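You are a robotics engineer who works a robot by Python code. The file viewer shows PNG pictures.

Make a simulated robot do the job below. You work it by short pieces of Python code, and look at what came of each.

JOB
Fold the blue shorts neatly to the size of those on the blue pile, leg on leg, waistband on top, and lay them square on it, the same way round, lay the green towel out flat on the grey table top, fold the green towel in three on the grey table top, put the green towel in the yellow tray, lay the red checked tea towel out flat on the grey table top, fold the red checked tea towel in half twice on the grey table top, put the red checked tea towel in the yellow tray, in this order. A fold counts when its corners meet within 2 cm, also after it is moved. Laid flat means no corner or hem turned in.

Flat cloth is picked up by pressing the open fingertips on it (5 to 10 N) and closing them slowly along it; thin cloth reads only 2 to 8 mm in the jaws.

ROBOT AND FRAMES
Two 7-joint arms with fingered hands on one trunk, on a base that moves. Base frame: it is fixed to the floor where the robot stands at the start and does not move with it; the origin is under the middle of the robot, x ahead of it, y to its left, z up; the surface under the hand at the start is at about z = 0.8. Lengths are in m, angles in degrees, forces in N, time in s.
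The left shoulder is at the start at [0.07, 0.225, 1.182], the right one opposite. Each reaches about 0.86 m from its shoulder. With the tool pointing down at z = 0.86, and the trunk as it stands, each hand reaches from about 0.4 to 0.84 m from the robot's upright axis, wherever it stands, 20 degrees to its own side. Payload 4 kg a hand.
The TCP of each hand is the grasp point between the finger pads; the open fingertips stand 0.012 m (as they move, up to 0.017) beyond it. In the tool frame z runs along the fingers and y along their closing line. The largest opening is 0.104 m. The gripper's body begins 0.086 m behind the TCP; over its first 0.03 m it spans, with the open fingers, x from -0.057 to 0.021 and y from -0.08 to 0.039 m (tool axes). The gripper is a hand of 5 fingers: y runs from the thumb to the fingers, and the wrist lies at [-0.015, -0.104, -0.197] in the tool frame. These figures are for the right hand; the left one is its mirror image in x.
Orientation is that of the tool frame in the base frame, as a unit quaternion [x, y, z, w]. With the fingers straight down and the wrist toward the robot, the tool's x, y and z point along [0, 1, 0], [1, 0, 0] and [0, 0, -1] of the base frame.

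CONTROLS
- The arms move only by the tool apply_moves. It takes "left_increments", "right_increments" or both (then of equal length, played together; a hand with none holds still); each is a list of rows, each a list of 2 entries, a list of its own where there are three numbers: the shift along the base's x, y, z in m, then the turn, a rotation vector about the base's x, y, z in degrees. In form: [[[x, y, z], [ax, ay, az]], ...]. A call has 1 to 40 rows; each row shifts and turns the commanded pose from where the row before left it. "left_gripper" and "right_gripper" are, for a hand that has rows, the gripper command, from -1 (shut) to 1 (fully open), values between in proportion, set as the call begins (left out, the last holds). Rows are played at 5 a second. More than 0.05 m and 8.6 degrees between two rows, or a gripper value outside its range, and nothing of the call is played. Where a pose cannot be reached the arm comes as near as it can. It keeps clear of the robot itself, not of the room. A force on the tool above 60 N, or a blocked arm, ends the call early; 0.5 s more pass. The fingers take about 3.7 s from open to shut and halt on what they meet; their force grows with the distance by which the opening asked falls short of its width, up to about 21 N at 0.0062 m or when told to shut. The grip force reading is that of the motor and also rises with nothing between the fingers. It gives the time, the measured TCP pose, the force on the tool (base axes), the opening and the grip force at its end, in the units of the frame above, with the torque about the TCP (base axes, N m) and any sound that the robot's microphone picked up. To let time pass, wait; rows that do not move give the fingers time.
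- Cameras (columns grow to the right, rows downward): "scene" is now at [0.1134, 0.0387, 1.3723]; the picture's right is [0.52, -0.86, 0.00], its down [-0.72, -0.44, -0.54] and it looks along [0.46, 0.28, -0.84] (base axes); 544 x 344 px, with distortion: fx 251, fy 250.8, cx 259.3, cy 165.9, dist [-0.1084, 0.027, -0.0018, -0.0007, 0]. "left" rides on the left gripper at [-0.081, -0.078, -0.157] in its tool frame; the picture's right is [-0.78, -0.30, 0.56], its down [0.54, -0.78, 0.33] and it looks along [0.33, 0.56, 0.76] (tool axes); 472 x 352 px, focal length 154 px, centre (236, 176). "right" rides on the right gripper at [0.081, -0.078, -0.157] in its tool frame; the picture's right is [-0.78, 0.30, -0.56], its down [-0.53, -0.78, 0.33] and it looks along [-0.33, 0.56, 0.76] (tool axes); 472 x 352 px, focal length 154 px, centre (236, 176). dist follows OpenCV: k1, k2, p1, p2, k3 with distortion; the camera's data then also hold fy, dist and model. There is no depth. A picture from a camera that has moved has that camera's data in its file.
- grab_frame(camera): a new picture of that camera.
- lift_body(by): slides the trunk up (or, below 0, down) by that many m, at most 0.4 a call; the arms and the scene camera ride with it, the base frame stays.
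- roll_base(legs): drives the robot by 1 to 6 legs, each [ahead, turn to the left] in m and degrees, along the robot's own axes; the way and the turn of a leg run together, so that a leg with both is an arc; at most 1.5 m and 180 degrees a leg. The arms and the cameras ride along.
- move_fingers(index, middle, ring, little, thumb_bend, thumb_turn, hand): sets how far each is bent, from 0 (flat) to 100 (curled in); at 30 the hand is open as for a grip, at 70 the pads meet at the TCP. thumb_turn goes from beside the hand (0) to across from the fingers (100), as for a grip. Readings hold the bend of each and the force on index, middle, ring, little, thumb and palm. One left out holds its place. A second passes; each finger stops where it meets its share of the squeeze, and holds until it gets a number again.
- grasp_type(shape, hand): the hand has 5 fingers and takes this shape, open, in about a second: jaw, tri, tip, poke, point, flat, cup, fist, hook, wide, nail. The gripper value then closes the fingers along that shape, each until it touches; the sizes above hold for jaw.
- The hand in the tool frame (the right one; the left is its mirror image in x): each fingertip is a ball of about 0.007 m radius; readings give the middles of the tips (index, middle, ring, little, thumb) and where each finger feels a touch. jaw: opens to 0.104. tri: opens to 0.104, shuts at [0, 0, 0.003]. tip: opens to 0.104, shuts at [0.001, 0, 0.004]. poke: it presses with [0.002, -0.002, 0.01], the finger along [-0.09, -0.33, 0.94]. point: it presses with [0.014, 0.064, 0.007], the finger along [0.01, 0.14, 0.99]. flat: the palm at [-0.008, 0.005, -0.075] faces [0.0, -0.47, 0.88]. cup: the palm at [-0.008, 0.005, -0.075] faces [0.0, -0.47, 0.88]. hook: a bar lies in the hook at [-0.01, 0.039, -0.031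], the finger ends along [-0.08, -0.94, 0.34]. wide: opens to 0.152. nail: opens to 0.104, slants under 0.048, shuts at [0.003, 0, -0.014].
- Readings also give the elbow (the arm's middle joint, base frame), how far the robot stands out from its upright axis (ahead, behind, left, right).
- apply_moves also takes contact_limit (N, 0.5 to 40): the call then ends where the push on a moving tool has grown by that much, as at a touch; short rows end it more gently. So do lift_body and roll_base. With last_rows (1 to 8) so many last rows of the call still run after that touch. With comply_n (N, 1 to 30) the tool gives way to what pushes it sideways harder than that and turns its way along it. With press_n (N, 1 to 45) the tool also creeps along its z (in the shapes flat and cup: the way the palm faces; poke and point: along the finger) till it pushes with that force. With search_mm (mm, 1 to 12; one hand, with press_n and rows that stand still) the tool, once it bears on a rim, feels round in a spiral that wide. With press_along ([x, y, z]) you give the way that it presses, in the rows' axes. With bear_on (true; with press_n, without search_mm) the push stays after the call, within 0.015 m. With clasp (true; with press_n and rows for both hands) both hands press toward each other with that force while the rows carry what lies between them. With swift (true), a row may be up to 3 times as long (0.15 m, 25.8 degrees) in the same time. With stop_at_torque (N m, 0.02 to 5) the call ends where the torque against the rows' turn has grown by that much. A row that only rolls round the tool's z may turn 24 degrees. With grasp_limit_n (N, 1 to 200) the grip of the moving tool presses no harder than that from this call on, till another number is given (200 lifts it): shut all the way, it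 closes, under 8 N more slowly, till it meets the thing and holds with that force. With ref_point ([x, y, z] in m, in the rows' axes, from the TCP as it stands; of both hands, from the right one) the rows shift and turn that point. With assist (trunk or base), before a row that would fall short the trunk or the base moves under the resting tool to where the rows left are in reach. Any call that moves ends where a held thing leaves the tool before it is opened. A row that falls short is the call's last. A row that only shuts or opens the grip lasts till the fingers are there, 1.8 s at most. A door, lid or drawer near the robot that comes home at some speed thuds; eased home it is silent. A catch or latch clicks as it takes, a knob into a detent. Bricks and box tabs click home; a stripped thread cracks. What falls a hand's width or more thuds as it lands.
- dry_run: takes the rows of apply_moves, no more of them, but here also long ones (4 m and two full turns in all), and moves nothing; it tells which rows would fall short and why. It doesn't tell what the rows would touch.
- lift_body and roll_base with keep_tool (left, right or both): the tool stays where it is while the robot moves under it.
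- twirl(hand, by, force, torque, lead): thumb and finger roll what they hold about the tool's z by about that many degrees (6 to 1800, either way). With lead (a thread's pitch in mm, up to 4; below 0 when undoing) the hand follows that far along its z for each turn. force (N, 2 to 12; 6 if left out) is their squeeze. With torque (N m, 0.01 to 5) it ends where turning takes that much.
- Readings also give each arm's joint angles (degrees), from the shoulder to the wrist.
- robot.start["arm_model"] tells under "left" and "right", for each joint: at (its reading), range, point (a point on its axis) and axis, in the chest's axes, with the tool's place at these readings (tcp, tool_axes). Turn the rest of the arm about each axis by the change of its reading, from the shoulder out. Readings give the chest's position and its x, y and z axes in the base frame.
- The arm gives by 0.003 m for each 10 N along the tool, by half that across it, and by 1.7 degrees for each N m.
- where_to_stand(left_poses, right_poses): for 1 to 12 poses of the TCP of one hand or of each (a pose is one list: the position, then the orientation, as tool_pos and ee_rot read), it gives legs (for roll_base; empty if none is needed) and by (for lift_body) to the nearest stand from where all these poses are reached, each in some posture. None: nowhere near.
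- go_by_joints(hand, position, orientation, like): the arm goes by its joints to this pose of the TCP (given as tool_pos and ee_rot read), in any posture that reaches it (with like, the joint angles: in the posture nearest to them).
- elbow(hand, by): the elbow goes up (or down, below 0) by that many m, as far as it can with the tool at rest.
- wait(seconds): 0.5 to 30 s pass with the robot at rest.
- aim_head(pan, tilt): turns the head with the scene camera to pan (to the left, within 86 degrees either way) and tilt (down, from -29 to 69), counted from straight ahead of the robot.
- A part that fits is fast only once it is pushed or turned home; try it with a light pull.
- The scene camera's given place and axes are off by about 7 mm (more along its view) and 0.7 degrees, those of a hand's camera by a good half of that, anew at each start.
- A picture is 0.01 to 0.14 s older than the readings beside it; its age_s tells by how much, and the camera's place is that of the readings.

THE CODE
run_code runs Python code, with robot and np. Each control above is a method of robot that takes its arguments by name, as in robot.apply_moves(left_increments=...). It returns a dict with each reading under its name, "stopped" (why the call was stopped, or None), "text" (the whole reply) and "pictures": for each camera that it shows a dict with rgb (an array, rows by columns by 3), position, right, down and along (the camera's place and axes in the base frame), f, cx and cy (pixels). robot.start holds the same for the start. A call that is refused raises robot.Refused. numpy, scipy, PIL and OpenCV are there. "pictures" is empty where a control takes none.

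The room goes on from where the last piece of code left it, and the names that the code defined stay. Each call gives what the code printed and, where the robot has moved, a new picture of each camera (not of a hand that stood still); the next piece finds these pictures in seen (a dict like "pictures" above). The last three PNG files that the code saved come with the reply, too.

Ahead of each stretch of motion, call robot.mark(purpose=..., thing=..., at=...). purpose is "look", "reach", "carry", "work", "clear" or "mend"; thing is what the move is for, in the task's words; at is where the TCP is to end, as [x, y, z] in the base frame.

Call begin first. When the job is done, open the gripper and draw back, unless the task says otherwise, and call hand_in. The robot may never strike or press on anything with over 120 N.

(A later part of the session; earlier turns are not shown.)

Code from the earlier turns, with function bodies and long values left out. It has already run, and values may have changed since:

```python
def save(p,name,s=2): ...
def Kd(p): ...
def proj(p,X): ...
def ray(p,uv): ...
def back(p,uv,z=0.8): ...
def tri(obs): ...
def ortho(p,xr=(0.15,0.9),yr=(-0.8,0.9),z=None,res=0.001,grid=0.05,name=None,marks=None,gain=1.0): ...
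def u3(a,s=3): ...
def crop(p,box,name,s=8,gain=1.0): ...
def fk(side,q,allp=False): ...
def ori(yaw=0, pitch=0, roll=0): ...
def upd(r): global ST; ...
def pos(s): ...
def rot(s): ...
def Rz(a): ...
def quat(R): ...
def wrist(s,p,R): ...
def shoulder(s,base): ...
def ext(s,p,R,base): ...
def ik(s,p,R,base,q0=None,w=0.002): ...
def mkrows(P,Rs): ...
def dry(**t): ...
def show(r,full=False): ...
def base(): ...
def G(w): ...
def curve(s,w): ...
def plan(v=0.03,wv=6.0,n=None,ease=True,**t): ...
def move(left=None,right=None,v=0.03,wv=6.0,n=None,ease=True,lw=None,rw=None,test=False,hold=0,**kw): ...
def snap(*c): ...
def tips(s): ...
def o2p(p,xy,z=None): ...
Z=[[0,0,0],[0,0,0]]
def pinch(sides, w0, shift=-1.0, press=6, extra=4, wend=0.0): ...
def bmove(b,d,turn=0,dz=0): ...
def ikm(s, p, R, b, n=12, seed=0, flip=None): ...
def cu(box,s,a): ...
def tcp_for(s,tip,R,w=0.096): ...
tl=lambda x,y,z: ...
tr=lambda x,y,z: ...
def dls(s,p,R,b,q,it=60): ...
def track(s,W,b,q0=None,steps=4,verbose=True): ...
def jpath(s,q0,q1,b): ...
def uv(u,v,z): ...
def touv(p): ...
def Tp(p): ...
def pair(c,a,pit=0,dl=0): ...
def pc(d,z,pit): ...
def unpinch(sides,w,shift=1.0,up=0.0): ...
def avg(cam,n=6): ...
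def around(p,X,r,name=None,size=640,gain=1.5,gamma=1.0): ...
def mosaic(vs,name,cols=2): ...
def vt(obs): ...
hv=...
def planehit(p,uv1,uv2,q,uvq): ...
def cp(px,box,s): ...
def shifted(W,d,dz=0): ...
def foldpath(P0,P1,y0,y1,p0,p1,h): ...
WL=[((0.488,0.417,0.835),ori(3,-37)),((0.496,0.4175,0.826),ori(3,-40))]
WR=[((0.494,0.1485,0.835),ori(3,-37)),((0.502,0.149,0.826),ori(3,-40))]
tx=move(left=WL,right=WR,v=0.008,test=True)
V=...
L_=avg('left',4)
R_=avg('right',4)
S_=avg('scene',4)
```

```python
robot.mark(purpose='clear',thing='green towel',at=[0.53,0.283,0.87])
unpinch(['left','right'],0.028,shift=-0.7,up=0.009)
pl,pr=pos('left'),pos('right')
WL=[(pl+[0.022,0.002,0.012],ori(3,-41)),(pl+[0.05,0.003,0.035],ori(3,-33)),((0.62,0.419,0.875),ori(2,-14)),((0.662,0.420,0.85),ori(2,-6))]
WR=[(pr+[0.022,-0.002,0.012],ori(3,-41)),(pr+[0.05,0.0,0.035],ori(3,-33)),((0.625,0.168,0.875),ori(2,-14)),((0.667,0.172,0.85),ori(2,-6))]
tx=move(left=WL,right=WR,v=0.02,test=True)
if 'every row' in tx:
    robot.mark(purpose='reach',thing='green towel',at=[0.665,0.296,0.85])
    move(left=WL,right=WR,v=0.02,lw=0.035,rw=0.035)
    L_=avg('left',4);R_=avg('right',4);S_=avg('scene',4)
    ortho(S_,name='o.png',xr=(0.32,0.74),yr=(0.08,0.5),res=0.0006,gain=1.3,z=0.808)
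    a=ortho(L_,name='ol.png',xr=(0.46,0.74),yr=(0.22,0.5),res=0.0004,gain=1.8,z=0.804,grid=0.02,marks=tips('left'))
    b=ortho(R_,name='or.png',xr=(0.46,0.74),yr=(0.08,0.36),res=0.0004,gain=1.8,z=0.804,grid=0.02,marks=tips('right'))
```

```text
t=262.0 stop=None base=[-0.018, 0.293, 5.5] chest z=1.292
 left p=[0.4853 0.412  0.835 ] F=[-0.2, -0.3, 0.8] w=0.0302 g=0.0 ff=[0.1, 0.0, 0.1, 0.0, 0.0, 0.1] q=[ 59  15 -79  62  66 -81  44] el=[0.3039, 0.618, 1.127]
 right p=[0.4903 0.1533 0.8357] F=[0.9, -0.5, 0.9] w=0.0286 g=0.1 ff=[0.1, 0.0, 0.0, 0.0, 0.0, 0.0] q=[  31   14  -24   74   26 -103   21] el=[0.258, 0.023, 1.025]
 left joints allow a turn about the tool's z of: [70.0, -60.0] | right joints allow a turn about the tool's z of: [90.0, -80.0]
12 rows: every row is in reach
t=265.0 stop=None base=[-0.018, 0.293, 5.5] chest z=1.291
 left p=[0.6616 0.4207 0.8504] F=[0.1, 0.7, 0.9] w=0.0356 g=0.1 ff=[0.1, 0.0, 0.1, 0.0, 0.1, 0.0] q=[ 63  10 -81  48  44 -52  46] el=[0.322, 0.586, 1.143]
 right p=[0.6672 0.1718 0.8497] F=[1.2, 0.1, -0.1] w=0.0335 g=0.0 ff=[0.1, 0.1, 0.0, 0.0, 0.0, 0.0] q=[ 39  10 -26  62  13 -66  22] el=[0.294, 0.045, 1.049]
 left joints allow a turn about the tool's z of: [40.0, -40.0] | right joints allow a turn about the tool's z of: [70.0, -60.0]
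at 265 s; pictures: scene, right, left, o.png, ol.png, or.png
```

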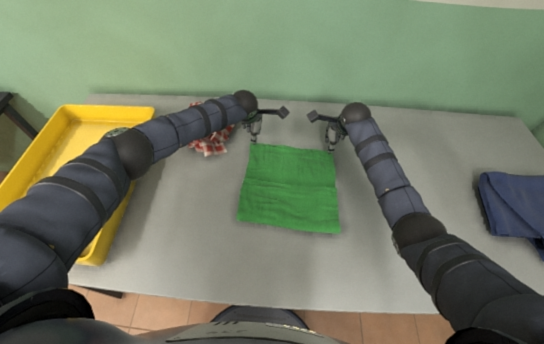

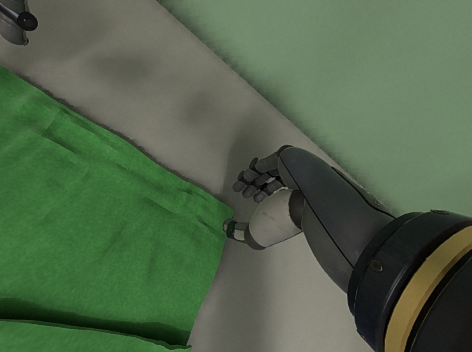

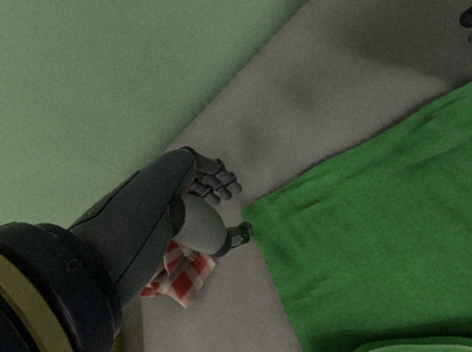

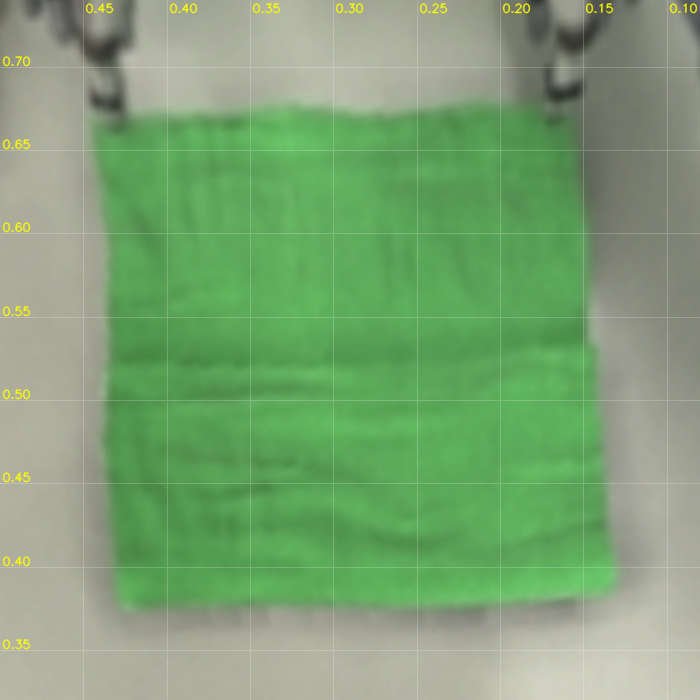

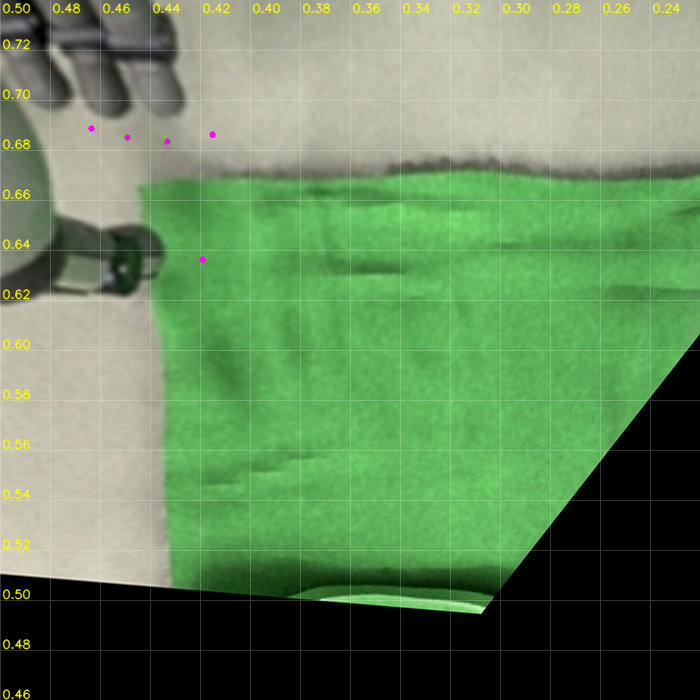

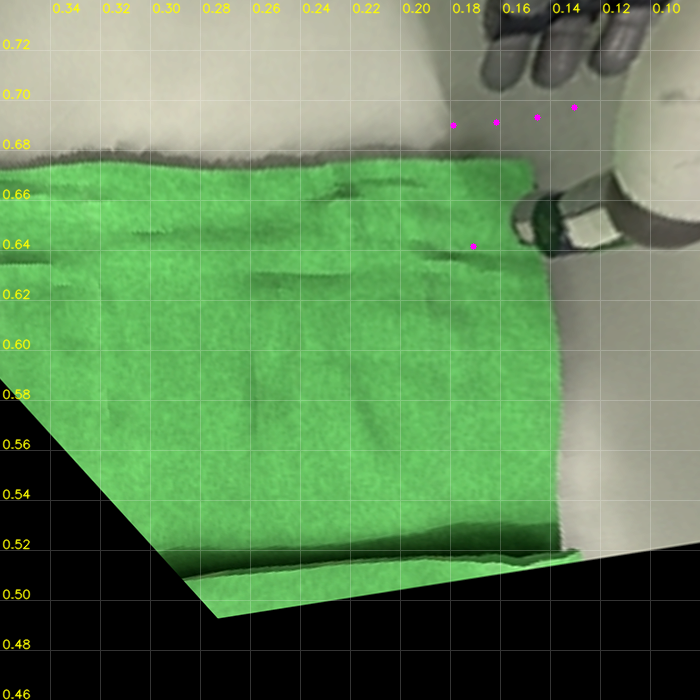

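```python
robot.mark(purpose='reach',thing='green towel',at=[0.658,0.296,0.815])
move(left=[((0.6535,0.421,0.832),ori(2,-6)),((0.653,0.421,0.820),ori(2,-6))],right=[((0.6615,0.171,0.832),ori(1,-6)),((0.661,0.171,0.820),ori(1,-6))],v=0.012,ease=False)
show(robot.apply_moves(left_increments=[Z]*5,right_increments=[Z]*5,press_n=6))
pinch(['left','right'],0.035,shift=-1,press=6)
hv(0.06)
```

```text
t=266.0 stop=None base=[-0.018, 0.293, 5.5] chest z=1.290
 left p=[0.6532 0.4208 0.8191] F=[2.1, 0.0, 1.0] w=0.0356 g=0.1 ff=[0.0, 0.1, 0.0, 0.1, 0.0, 0.1] q=[ 61   9 -84  46  43 -48  50] el=[0.317, 0.582, 1.131]
 right p=[0.6613 0.1708 0.8192] F=[-0.2, -0.3, -0.2] w=0.0335 g=0.1 ff=[0.0, 0.0, 0.0, 0.1, 0.1, 0.0] q=[ 37  10 -26  59  11 -62  23] el=[0.287, 0.049, 1.041]
 left joints allow a turn about the tool's z of: [30.0, -40.0] | right joints allow a turn about the tool's z of: [60.0, -60.0]
t=267.5 stop=None base=[-0.018, 0.293, 5.5] chest z=1.290
 left p=[0.6518 0.4209 0.8142] F=[0.7, -0.3, 0.9] w=0.0356 g=0.0 ff=[0.2, 0.0, 0.1, 0.1, 0.0, 0.0] q=[ 60   8 -84  45  42 -48  49] el=[0.316, 0.579, 1.129]
 right p=[0.6611 0.1705 0.813 ] F=[-0.4, -0.9, 5.8] w=0.0356 g=0.1 ff=[5.3, 0.5, 0.0, 0.0, 0.1, 0.0] q=[ 37  10 -26  58  11 -60  23] el=[0.285, 0.05, 1.04]
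 left joints allow a turn about the tool's z of: [30.0, -40.0] | right joints allow a turn about the tool's z of: [60.0, -60.0]
t=270.0 stop=None base=[-0.018, 0.293, 5.5] chest z=1.290
 left p=[0.6367 0.4203 0.8137] F=[1.3, -0.9, 6.0] w=0.0000 g=21.0 ff=[0.0, 0.0, 0.0, 0.0, 0.1, 0.1] q=[ 59  11 -84  51  40 -50  53] el=[0.31, 0.594, 1.125]
 right p=[0.6459 0.1719 0.8133] F=[0.4, 1.4, 6.7] w=0.0000 g=21.2 ff=[0.0, 0.0, 0.0, 0.0, 0.1, 0.0] q=[ 34  10 -26  63  10 -62  24] el=[0.274, 0.044, 1.031]
 left joints allow a turn about the tool's z of: [30.0, -50.0] | right joints allow a turn about the tool's z of: [70.0, -60.0]
at 270 s; pictures: scene, right, left, m1.png
```

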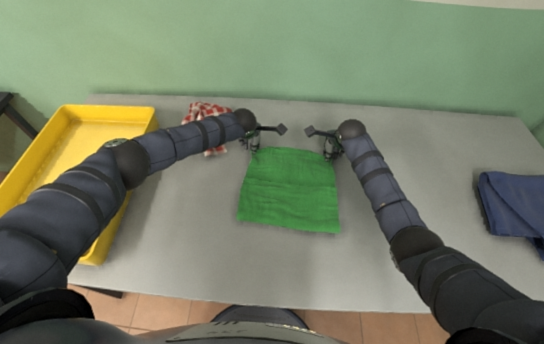

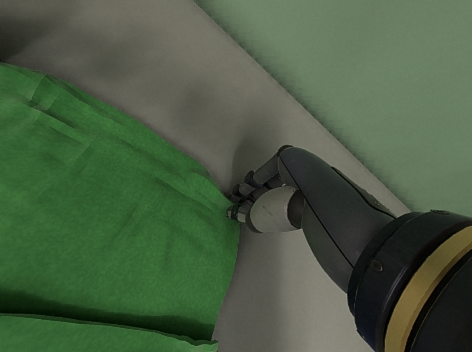

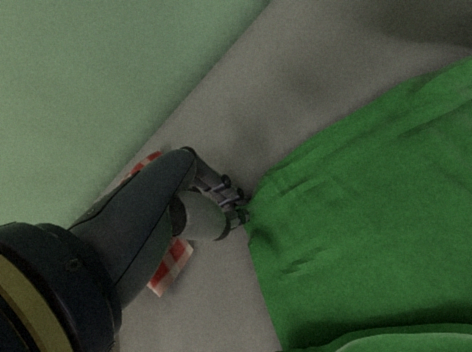

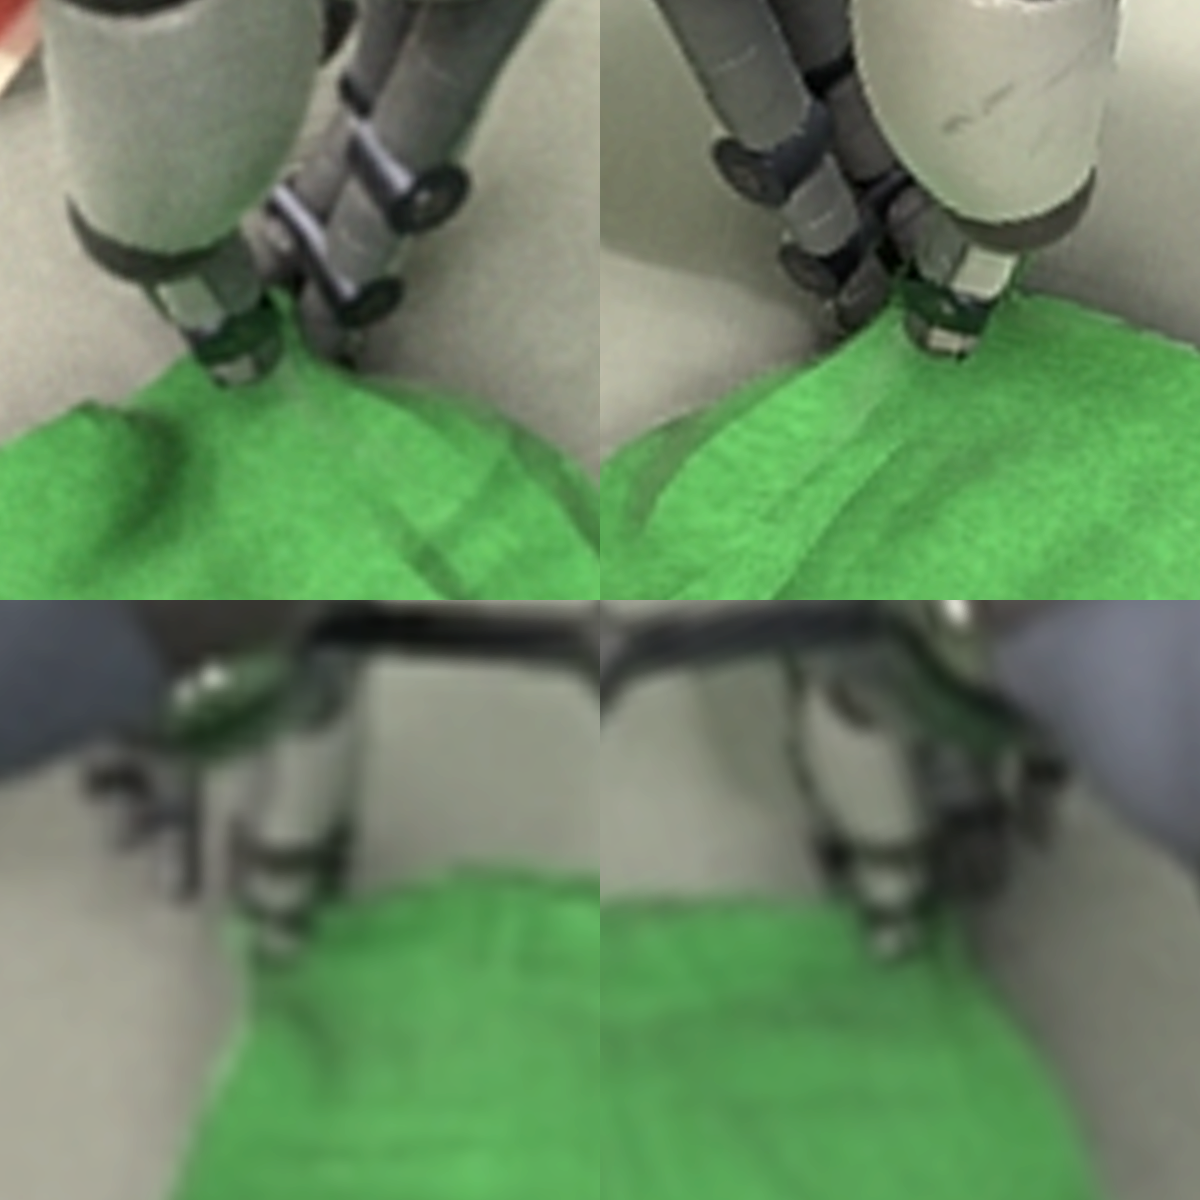

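```python
WL=foldpath(pos('left'),(0.418,0.403,0.845),2,3,-6,36,0.07)
WR=foldpath(pos('right'),(0.426,0.150,0.845),1,3,-6,36,0.07)
tx=move(left=WL,right=WR,v=0.022,test=True)
if 'every row' in tx:
    robot.mark(purpose='work',thing='green towel',at=[0.422,0.277,0.845])
    move(left=WL,right=WR,v=0.022)
    L_=avg('left',6);R_=avg('right',4);S_=avg('scene',4)
    V=[around(L_,pos('left')+[0,-0.03,-0.015],0.1,size=700,gain=1.8),around(R_,pos('right')+[0,0.03,-0.015],0.1,size=700,gain=1.8)]
    mosaic(V,'m1.png')
    ortho(S_,name='o.png',xr=(0.3,0.65),yr=(0.05,0.5),res=0.0005,gain=1.3,z=0.81)
```

```text
15 rows: every row is in reach
t=273.7 stop=None base=[-0.018, 0.293, 5.5] chest z=1.291
 left p=[0.419  0.4024 0.842 ] F=[1.2, -1.4, 1.2] w=0.0000 g=20.6 ff=[0.0, 0.0, 0.0, 0.0, 0.0, 0.0] q=[ 34  32 -99 107 -44 -82 106] el=[0.179, 0.696, 1.048]
 right p=[0.4254 0.1496 0.8399] F=[1.1, 0.7, -0.5] w=0.0000 g=21.0 ff=[0.1, 0.0, 0.1, 0.0, 0.0, 0.0] q=[-27  14 -17 113 -58 -25  67] el=[-0.049, -0.007, 0.995]
 left joints allow a turn about the tool's z of: [120.0, -140.0] | right joints allow a turn about the tool's z of: [20.0, -130.0]
at 274 s; pictures: scene, right, left, m1.png, o.png
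```

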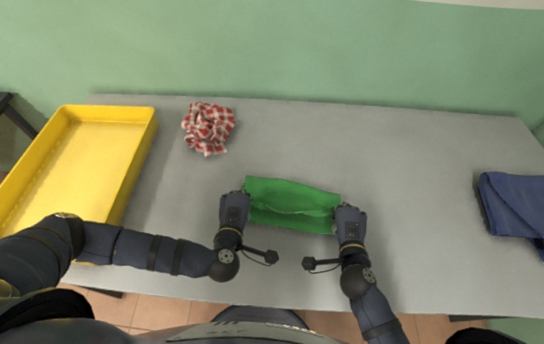

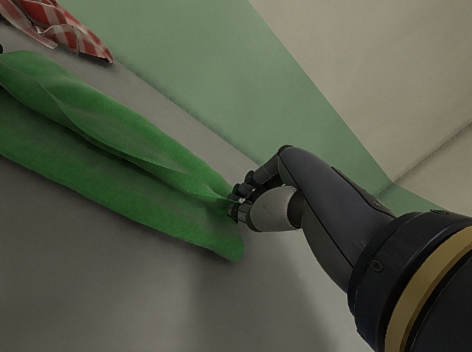

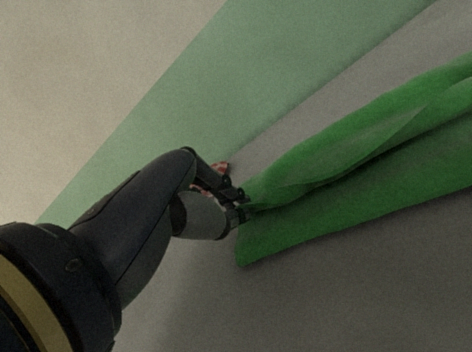

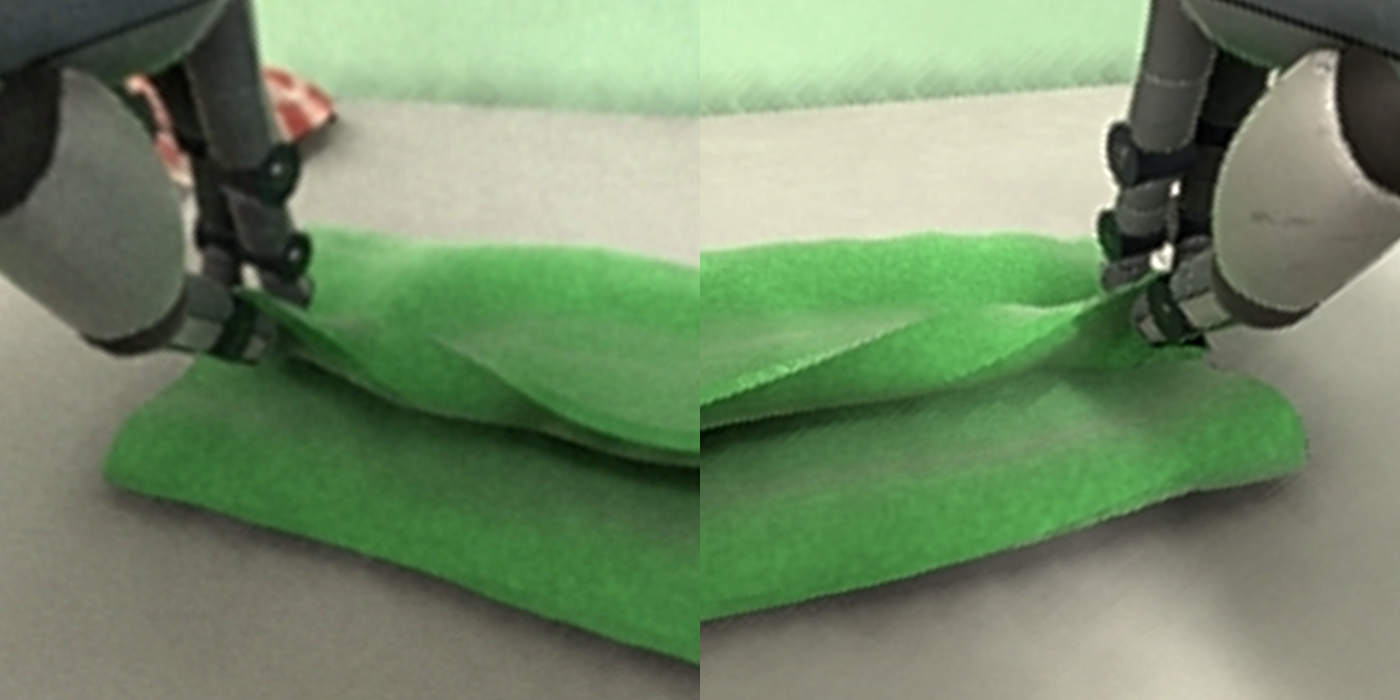

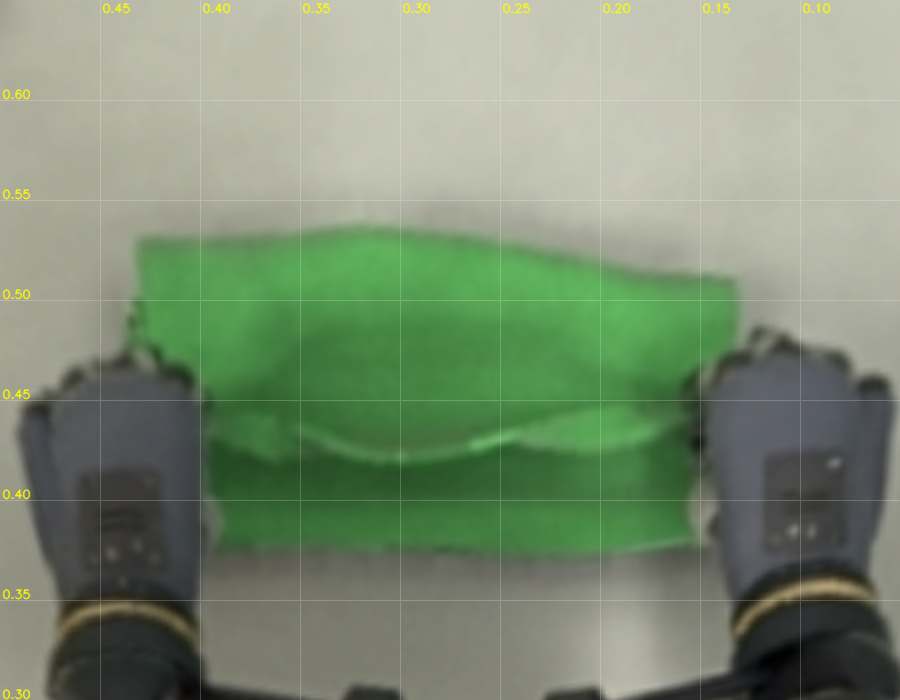

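```python
def raypts(v,px,zs):
    return [back(v,[px],z)[0].round(3) for z in zs]
print('R sil',raypts(V[1],(250,233),[0.82,0.83,0.84]))
print('R sil2',raypts(V[1],(380,241),[0.82,0.83,0.84]))
print('R sil3',raypts(V[1],(20,250),[0.82,0.83,0.84]))
print('L sil',raypts(V[0],(340,231),[0.82,0.83,0.84]))
print('L sil2',raypts(V[0],(600,250),[0.82,0.83,0.84]))
for xy in [(0.53,0.42),(0.536,0.32),(0.523,0.24),(0.512,0.18),(0.51,0.135)]:
    print('S',raypts(S_,o2p(S_,xy,0.81),[0.82,0.83,0.84]))
print('near crease R',raypts(V[1],(606,450),[0.805,0.81,0.815,0.82]), raypts(V[1],(300,548),[0.802,0.805]))
print('near crease L',raypts(V[0],(105,470),[0.805,0.81,0.815]),raypts(V[0],(400,557),[0.802,0.805]))
crop(S_,(225,160,375,250),'c.png',8,1.5)
save(np.clip(R_['rgb'][:290,:280]*2.0,0,255).astype(np.uint8),'r.png',4)
save(np.clip(L_['rgb'][20:290,200:]*2.0,0,255).astype(np.uint8),'l.png',4)
```

```text
R sil [array([0.539, 0.192, 0.82 ]), array([0.512, 0.195, 0.83 ]), array([0.485, 0.198, 0.84 ])]
R sil2 [array([0.515, 0.142, 0.82 ]), array([0.491, 0.15 , 0.83 ]), array([0.466, 0.158, 0.84 ])]
R sil3 [array([0.544, 0.284, 0.82 ]), array([0.517, 0.278, 0.83 ]), array([0.49 , 0.272, 0.84 ])]
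L sil [array([0.523, 0.417, 0.82 ]), array([0.498, 0.407, 0.83 ]), array([0.474, 0.397, 0.84 ])]
L sil2 [array([0.541, 0.31 , 0.82 ]), array([0.515, 0.31 , 0.83 ]), array([0.489, 0.31 , 0.84 ])]
S [array([0.524, 0.418, 0.82 ]), array([0.517, 0.417, 0.83 ]), array([0.511, 0.415, 0.84 ])]
S [array([0.53, 0.32, 0.82]), array([0.523, 0.32 , 0.83 ]), array([0.517, 0.32 , 0.84 ])]
S [array([0.517, 0.241, 0.82 ]), array([0.511, 0.242, 0.83 ]), array([0.505, 0.243, 0.84 ])]
S [array([0.506, 0.182, 0.82 ]), array([0.5  , 0.184, 0.83 ]), array([0.494, 0.186, 0.84 ])]
S [array([0.504, 0.138, 0.82 ]), array([0.498, 0.14 , 0.83 ]), array([0.492, 0.143, 0.84 ])]
near crease R [array([0.387, 0.117, 0.805]), array([0.382, 0.122, 0.81 ]), array([0.377, 0.126, 0.815]), array([0.371, 0.131, 0.82 ])] [array([0.377, 0.205, 0.802]), array([0.375, 0.205, 0.805])]
near crease L [array([0.371, 0.424, 0.805]), array([0.366, 0.42 , 0.81 ]), array([0.362, 0.415, 0.815])] [array([0.373, 0.342, 0.802]), array([0.371, 0.341, 0.805])]
at 274 s; pictures: c.png, r.png, l.png
```

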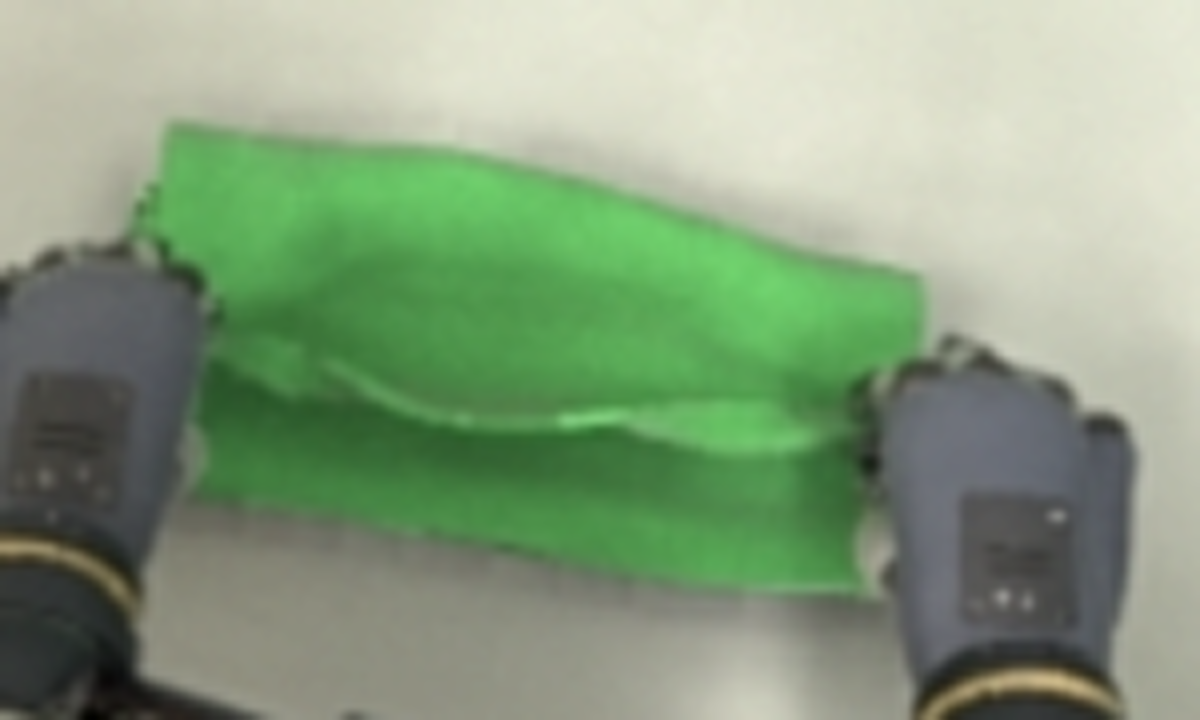

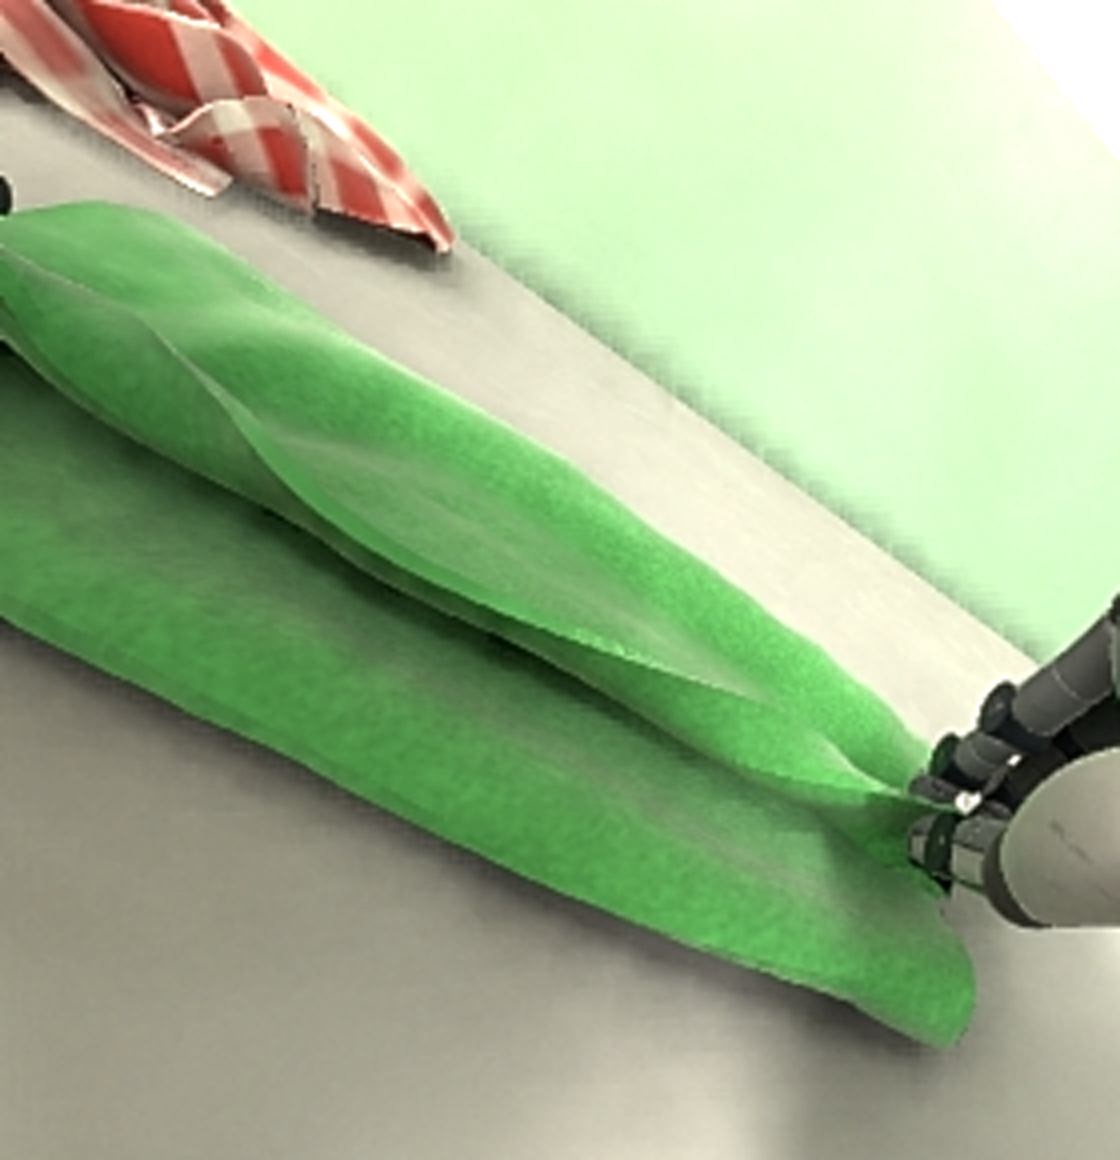

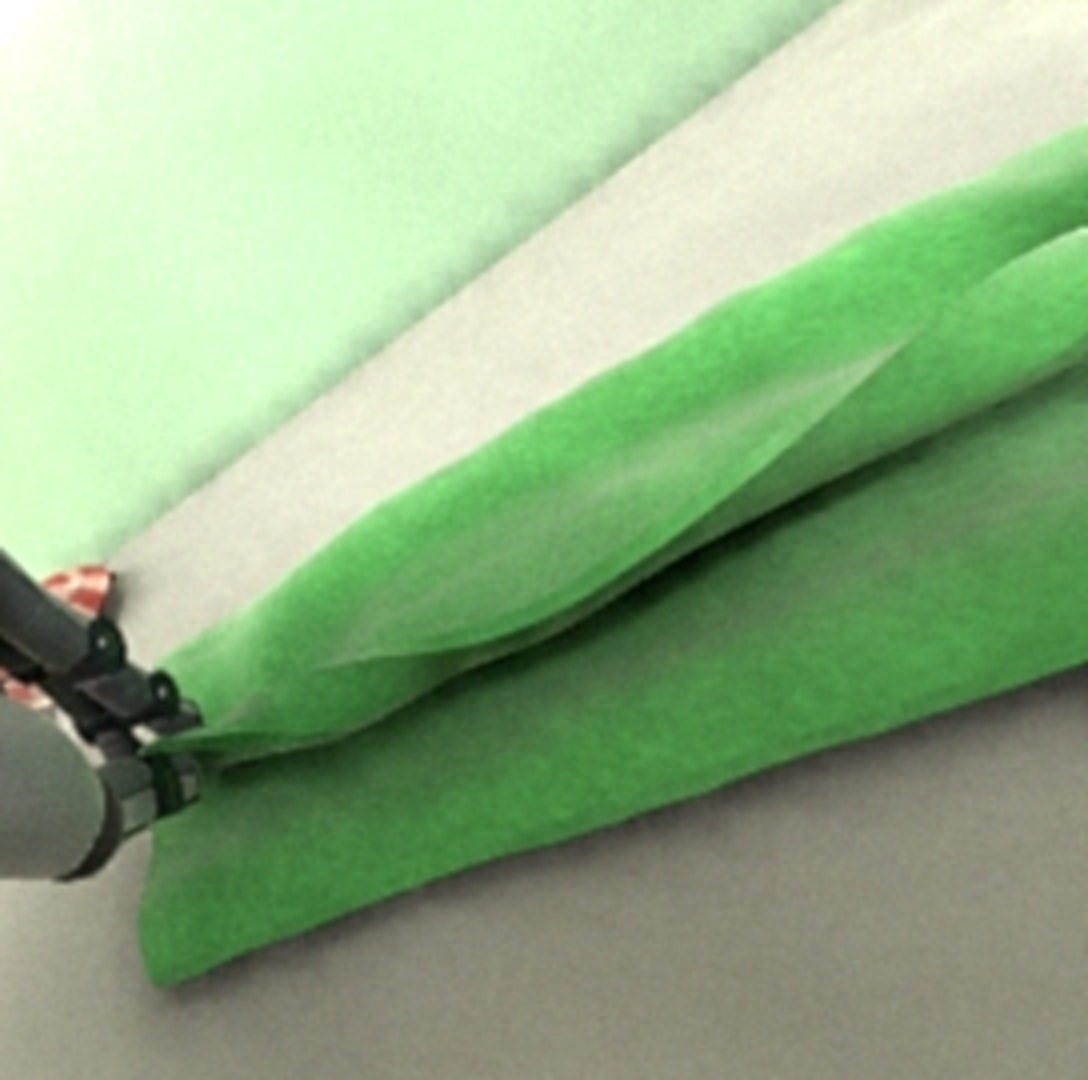

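```python
S_=avg('scene',12);R_=avg('right',10)
V=[around(S_,(0.47,0.17,0.82),0.08,size=700,gain=1.9),around(S_,(0.47,0.39,0.82),0.08,size=700,gain=1.9),around(R_,(0.44,0.17,0.825),0.06,size=700,gain=2.6),around(R_,(0.42,0.135,0.82),0.045,size=700,gain=3.0)]
mosaic(V,'m1.png')
```

```text
at 274 s; pictures: m1.png
```

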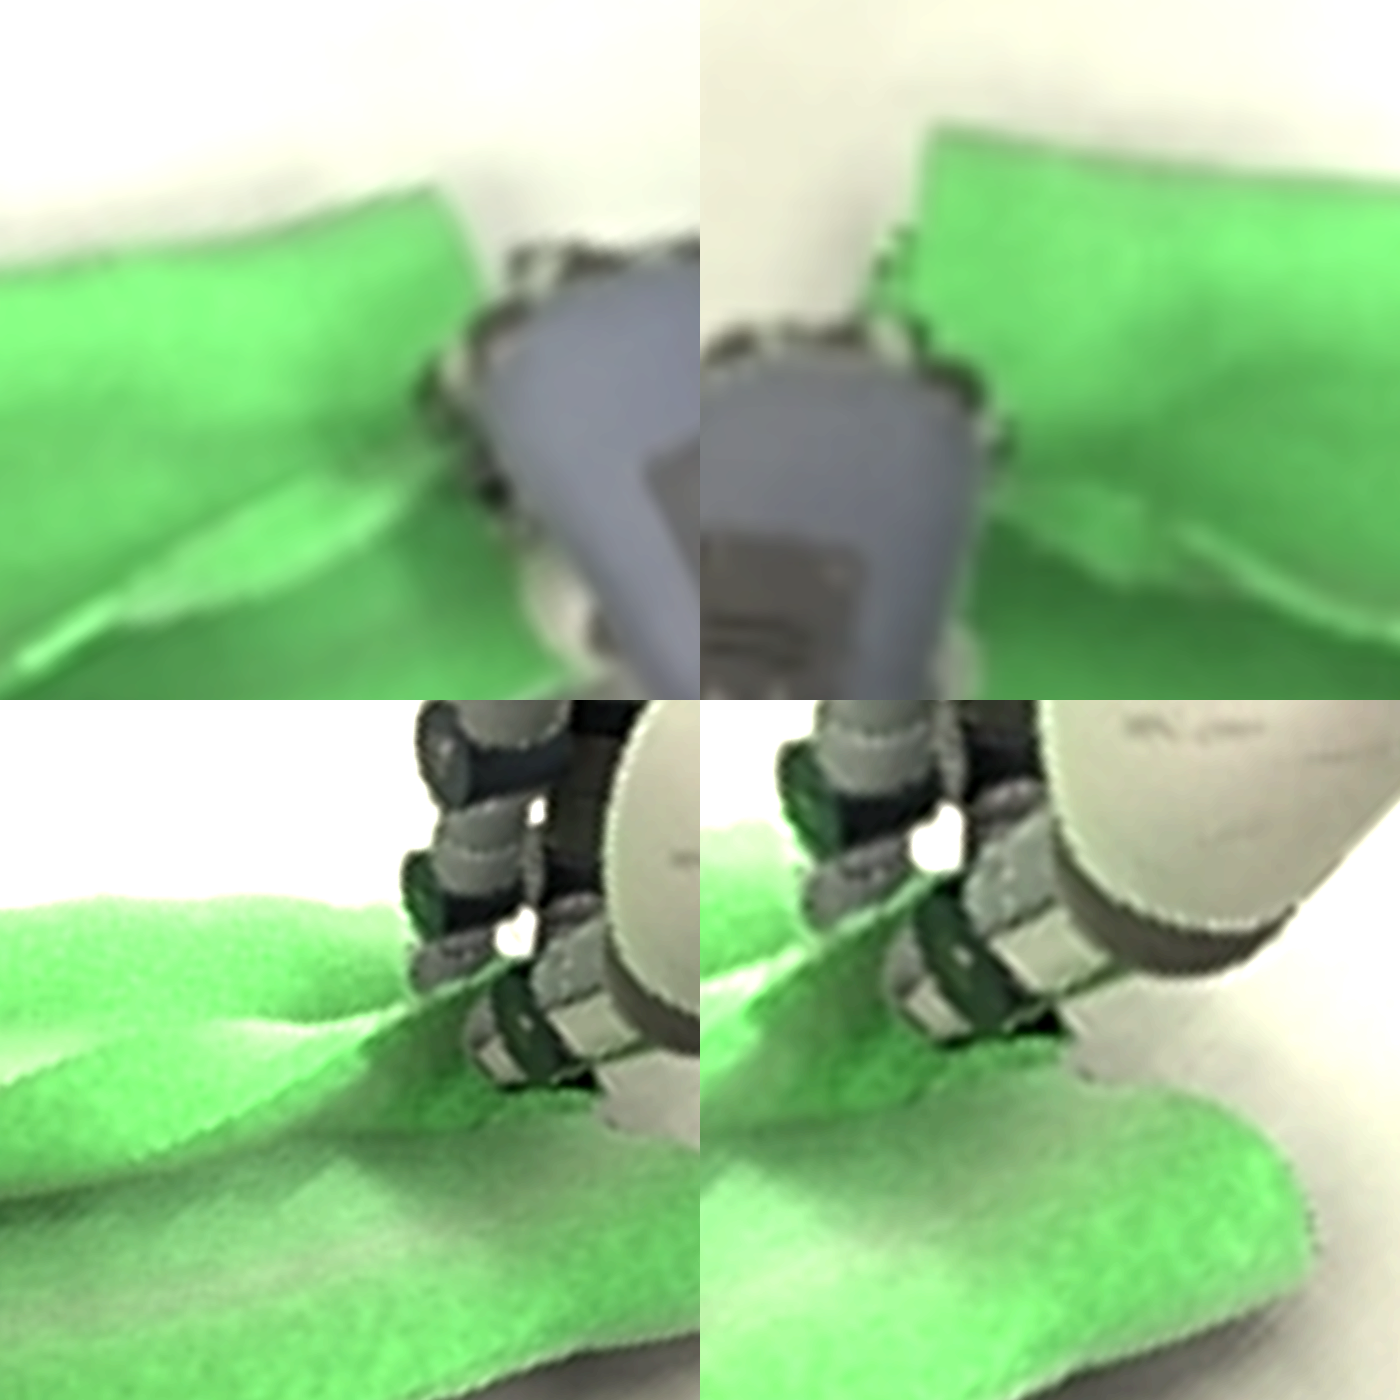

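```python
WL=[((0.455,0.408,0.882),ori(3,28)),((0.51,0.413,0.905),ori(3,20)),((0.56,0.417,0.898),ori(3,14))]
WR=[((0.461,0.151,0.882),ori(3,28)),((0.517,0.156,0.905),ori(3,20)),((0.568,0.160,0.898),ori(3,14))]
tx=move(left=WL,right=WR,v=0.02,test=True)
if 'every row' in tx:
    robot.mark(purpose='mend',thing='green towel',at=[0.564,0.288,0.898])
    move(left=WL,right=WR,v=0.02)
    L_=avg('left',6);R_=avg('right',4);S_=avg('scene',6)
    V=[around(L_,(0.52,0.38,0.84),0.11,size=700,gain=1.8),around(R_,(0.525,0.19,0.84),0.11,size=700,gain=1.8)]
    mosaic(V,'m1.png')
    ortho(S_,name='o.png',xr=(0.3,0.7),yr=(0.05,0.5),res=0.0005,gain=1.3,z=0.81)
```

```text
11 rows: every row is in reach
t=276.6 stop=None base=[-0.018, 0.293, 5.5] chest z=1.291
 left p=[0.5605 0.4173 0.8986] F=[0.7, 1.1, -0.7] w=0.0000 g=20.7 ff=[0.2, 0.1, 0.0, 0.1, 0.0, 0.0] q=[ 54  30 -85  98   6 -67  82] el=[0.261, 0.692, 1.12]
 right p=[0.5685 0.1593 0.8977] F=[0.3, 1.2, -0.7] w=0.0000 g=21.3 ff=[0.0, 0.1, 0.0, 0.0, 0.1, 0.0] q=[ 14  23 -27 105  -2 -62  37] el=[0.17, -0.037, 0.997]
 left joints allow a turn about the tool's z of: [60.0, -130.0] | right joints allow a turn about the tool's z of: [70.0, -230.0]
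at 277 s; pictures: scene, right, left, m1.png, o.png
```

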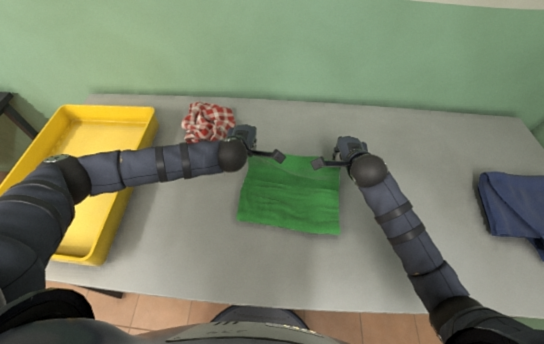

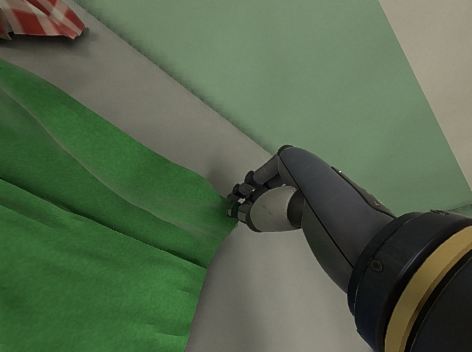

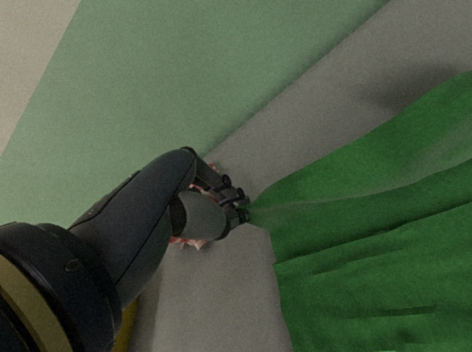

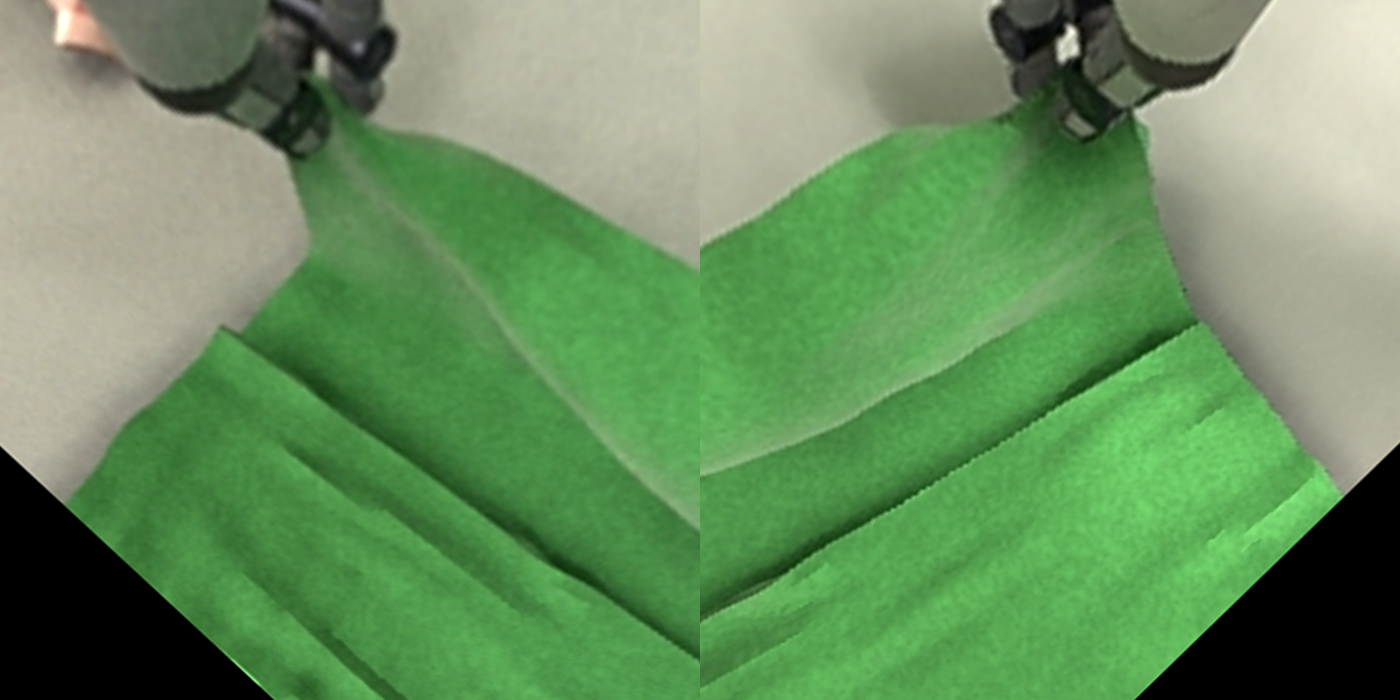

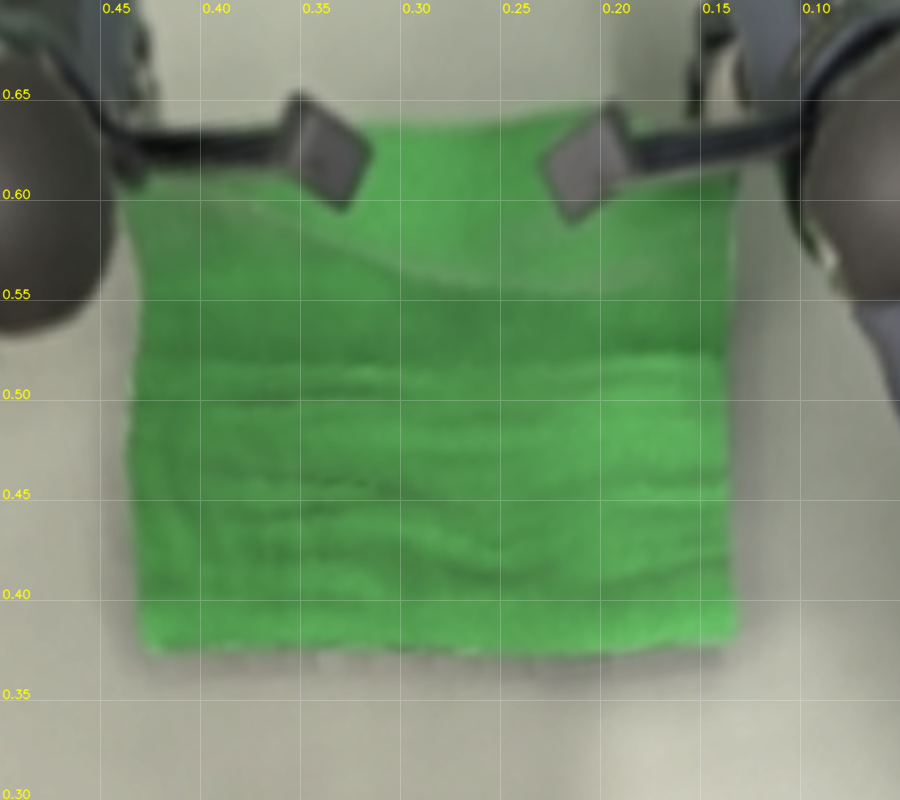

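```python
robot.mark(purpose='mend',thing='green towel',at=[0.56,0.288,0.912])
move(left=[((0.556,0.4205,0.912),ori(3,16))],right=[((0.564,0.1545,0.912),ori(3,16))],v=0.005,ease=False,hold=2)
L_=avg('left',6);R_=avg('right',4);S_=avg('scene',6)
V=[around(L_,(0.53,0.37,0.85),0.11,size=700,gain=1.8),around(R_,(0.535,0.2,0.85),0.11,size=700,gain=1.8)]
mosaic(V,'m1.png')
ortho(S_,name='o.png',xr=(0.3,0.7),yr=(0.05,0.5),res=0.0005,gain=1.3,z=0.81)
```

```text
t=278.2 stop=None base=[-0.018, 0.293, 5.5] chest z=1.291
 left p=[0.556  0.4199 0.912 ] F=[1.5, -2.2, 0.9] w=0.0000 g=20.9 ff=[0.1, 0.1, 0.1, 0.0, 0.0, 0.0] q=[ 54  31 -84 101   5 -68  82] el=[0.258, 0.699, 1.122]
 right p=[0.564  0.1549 0.9116] F=[1.3, 2.8, -0.9] w=0.0000 g=21.2 ff=[0.1, 0.1, 0.0, 0.2, 0.1, 0.1] q=[ 13  24 -26 108  -1 -63  37] el=[0.166, -0.044, 0.998]
 left joints allow a turn about the tool's z of: [70.0, -120.0] | right joints allow a turn about the tool's z of: [70.0, -230.0]
at 278 s; pictures: scene, right, left, m1.png, o.png
```

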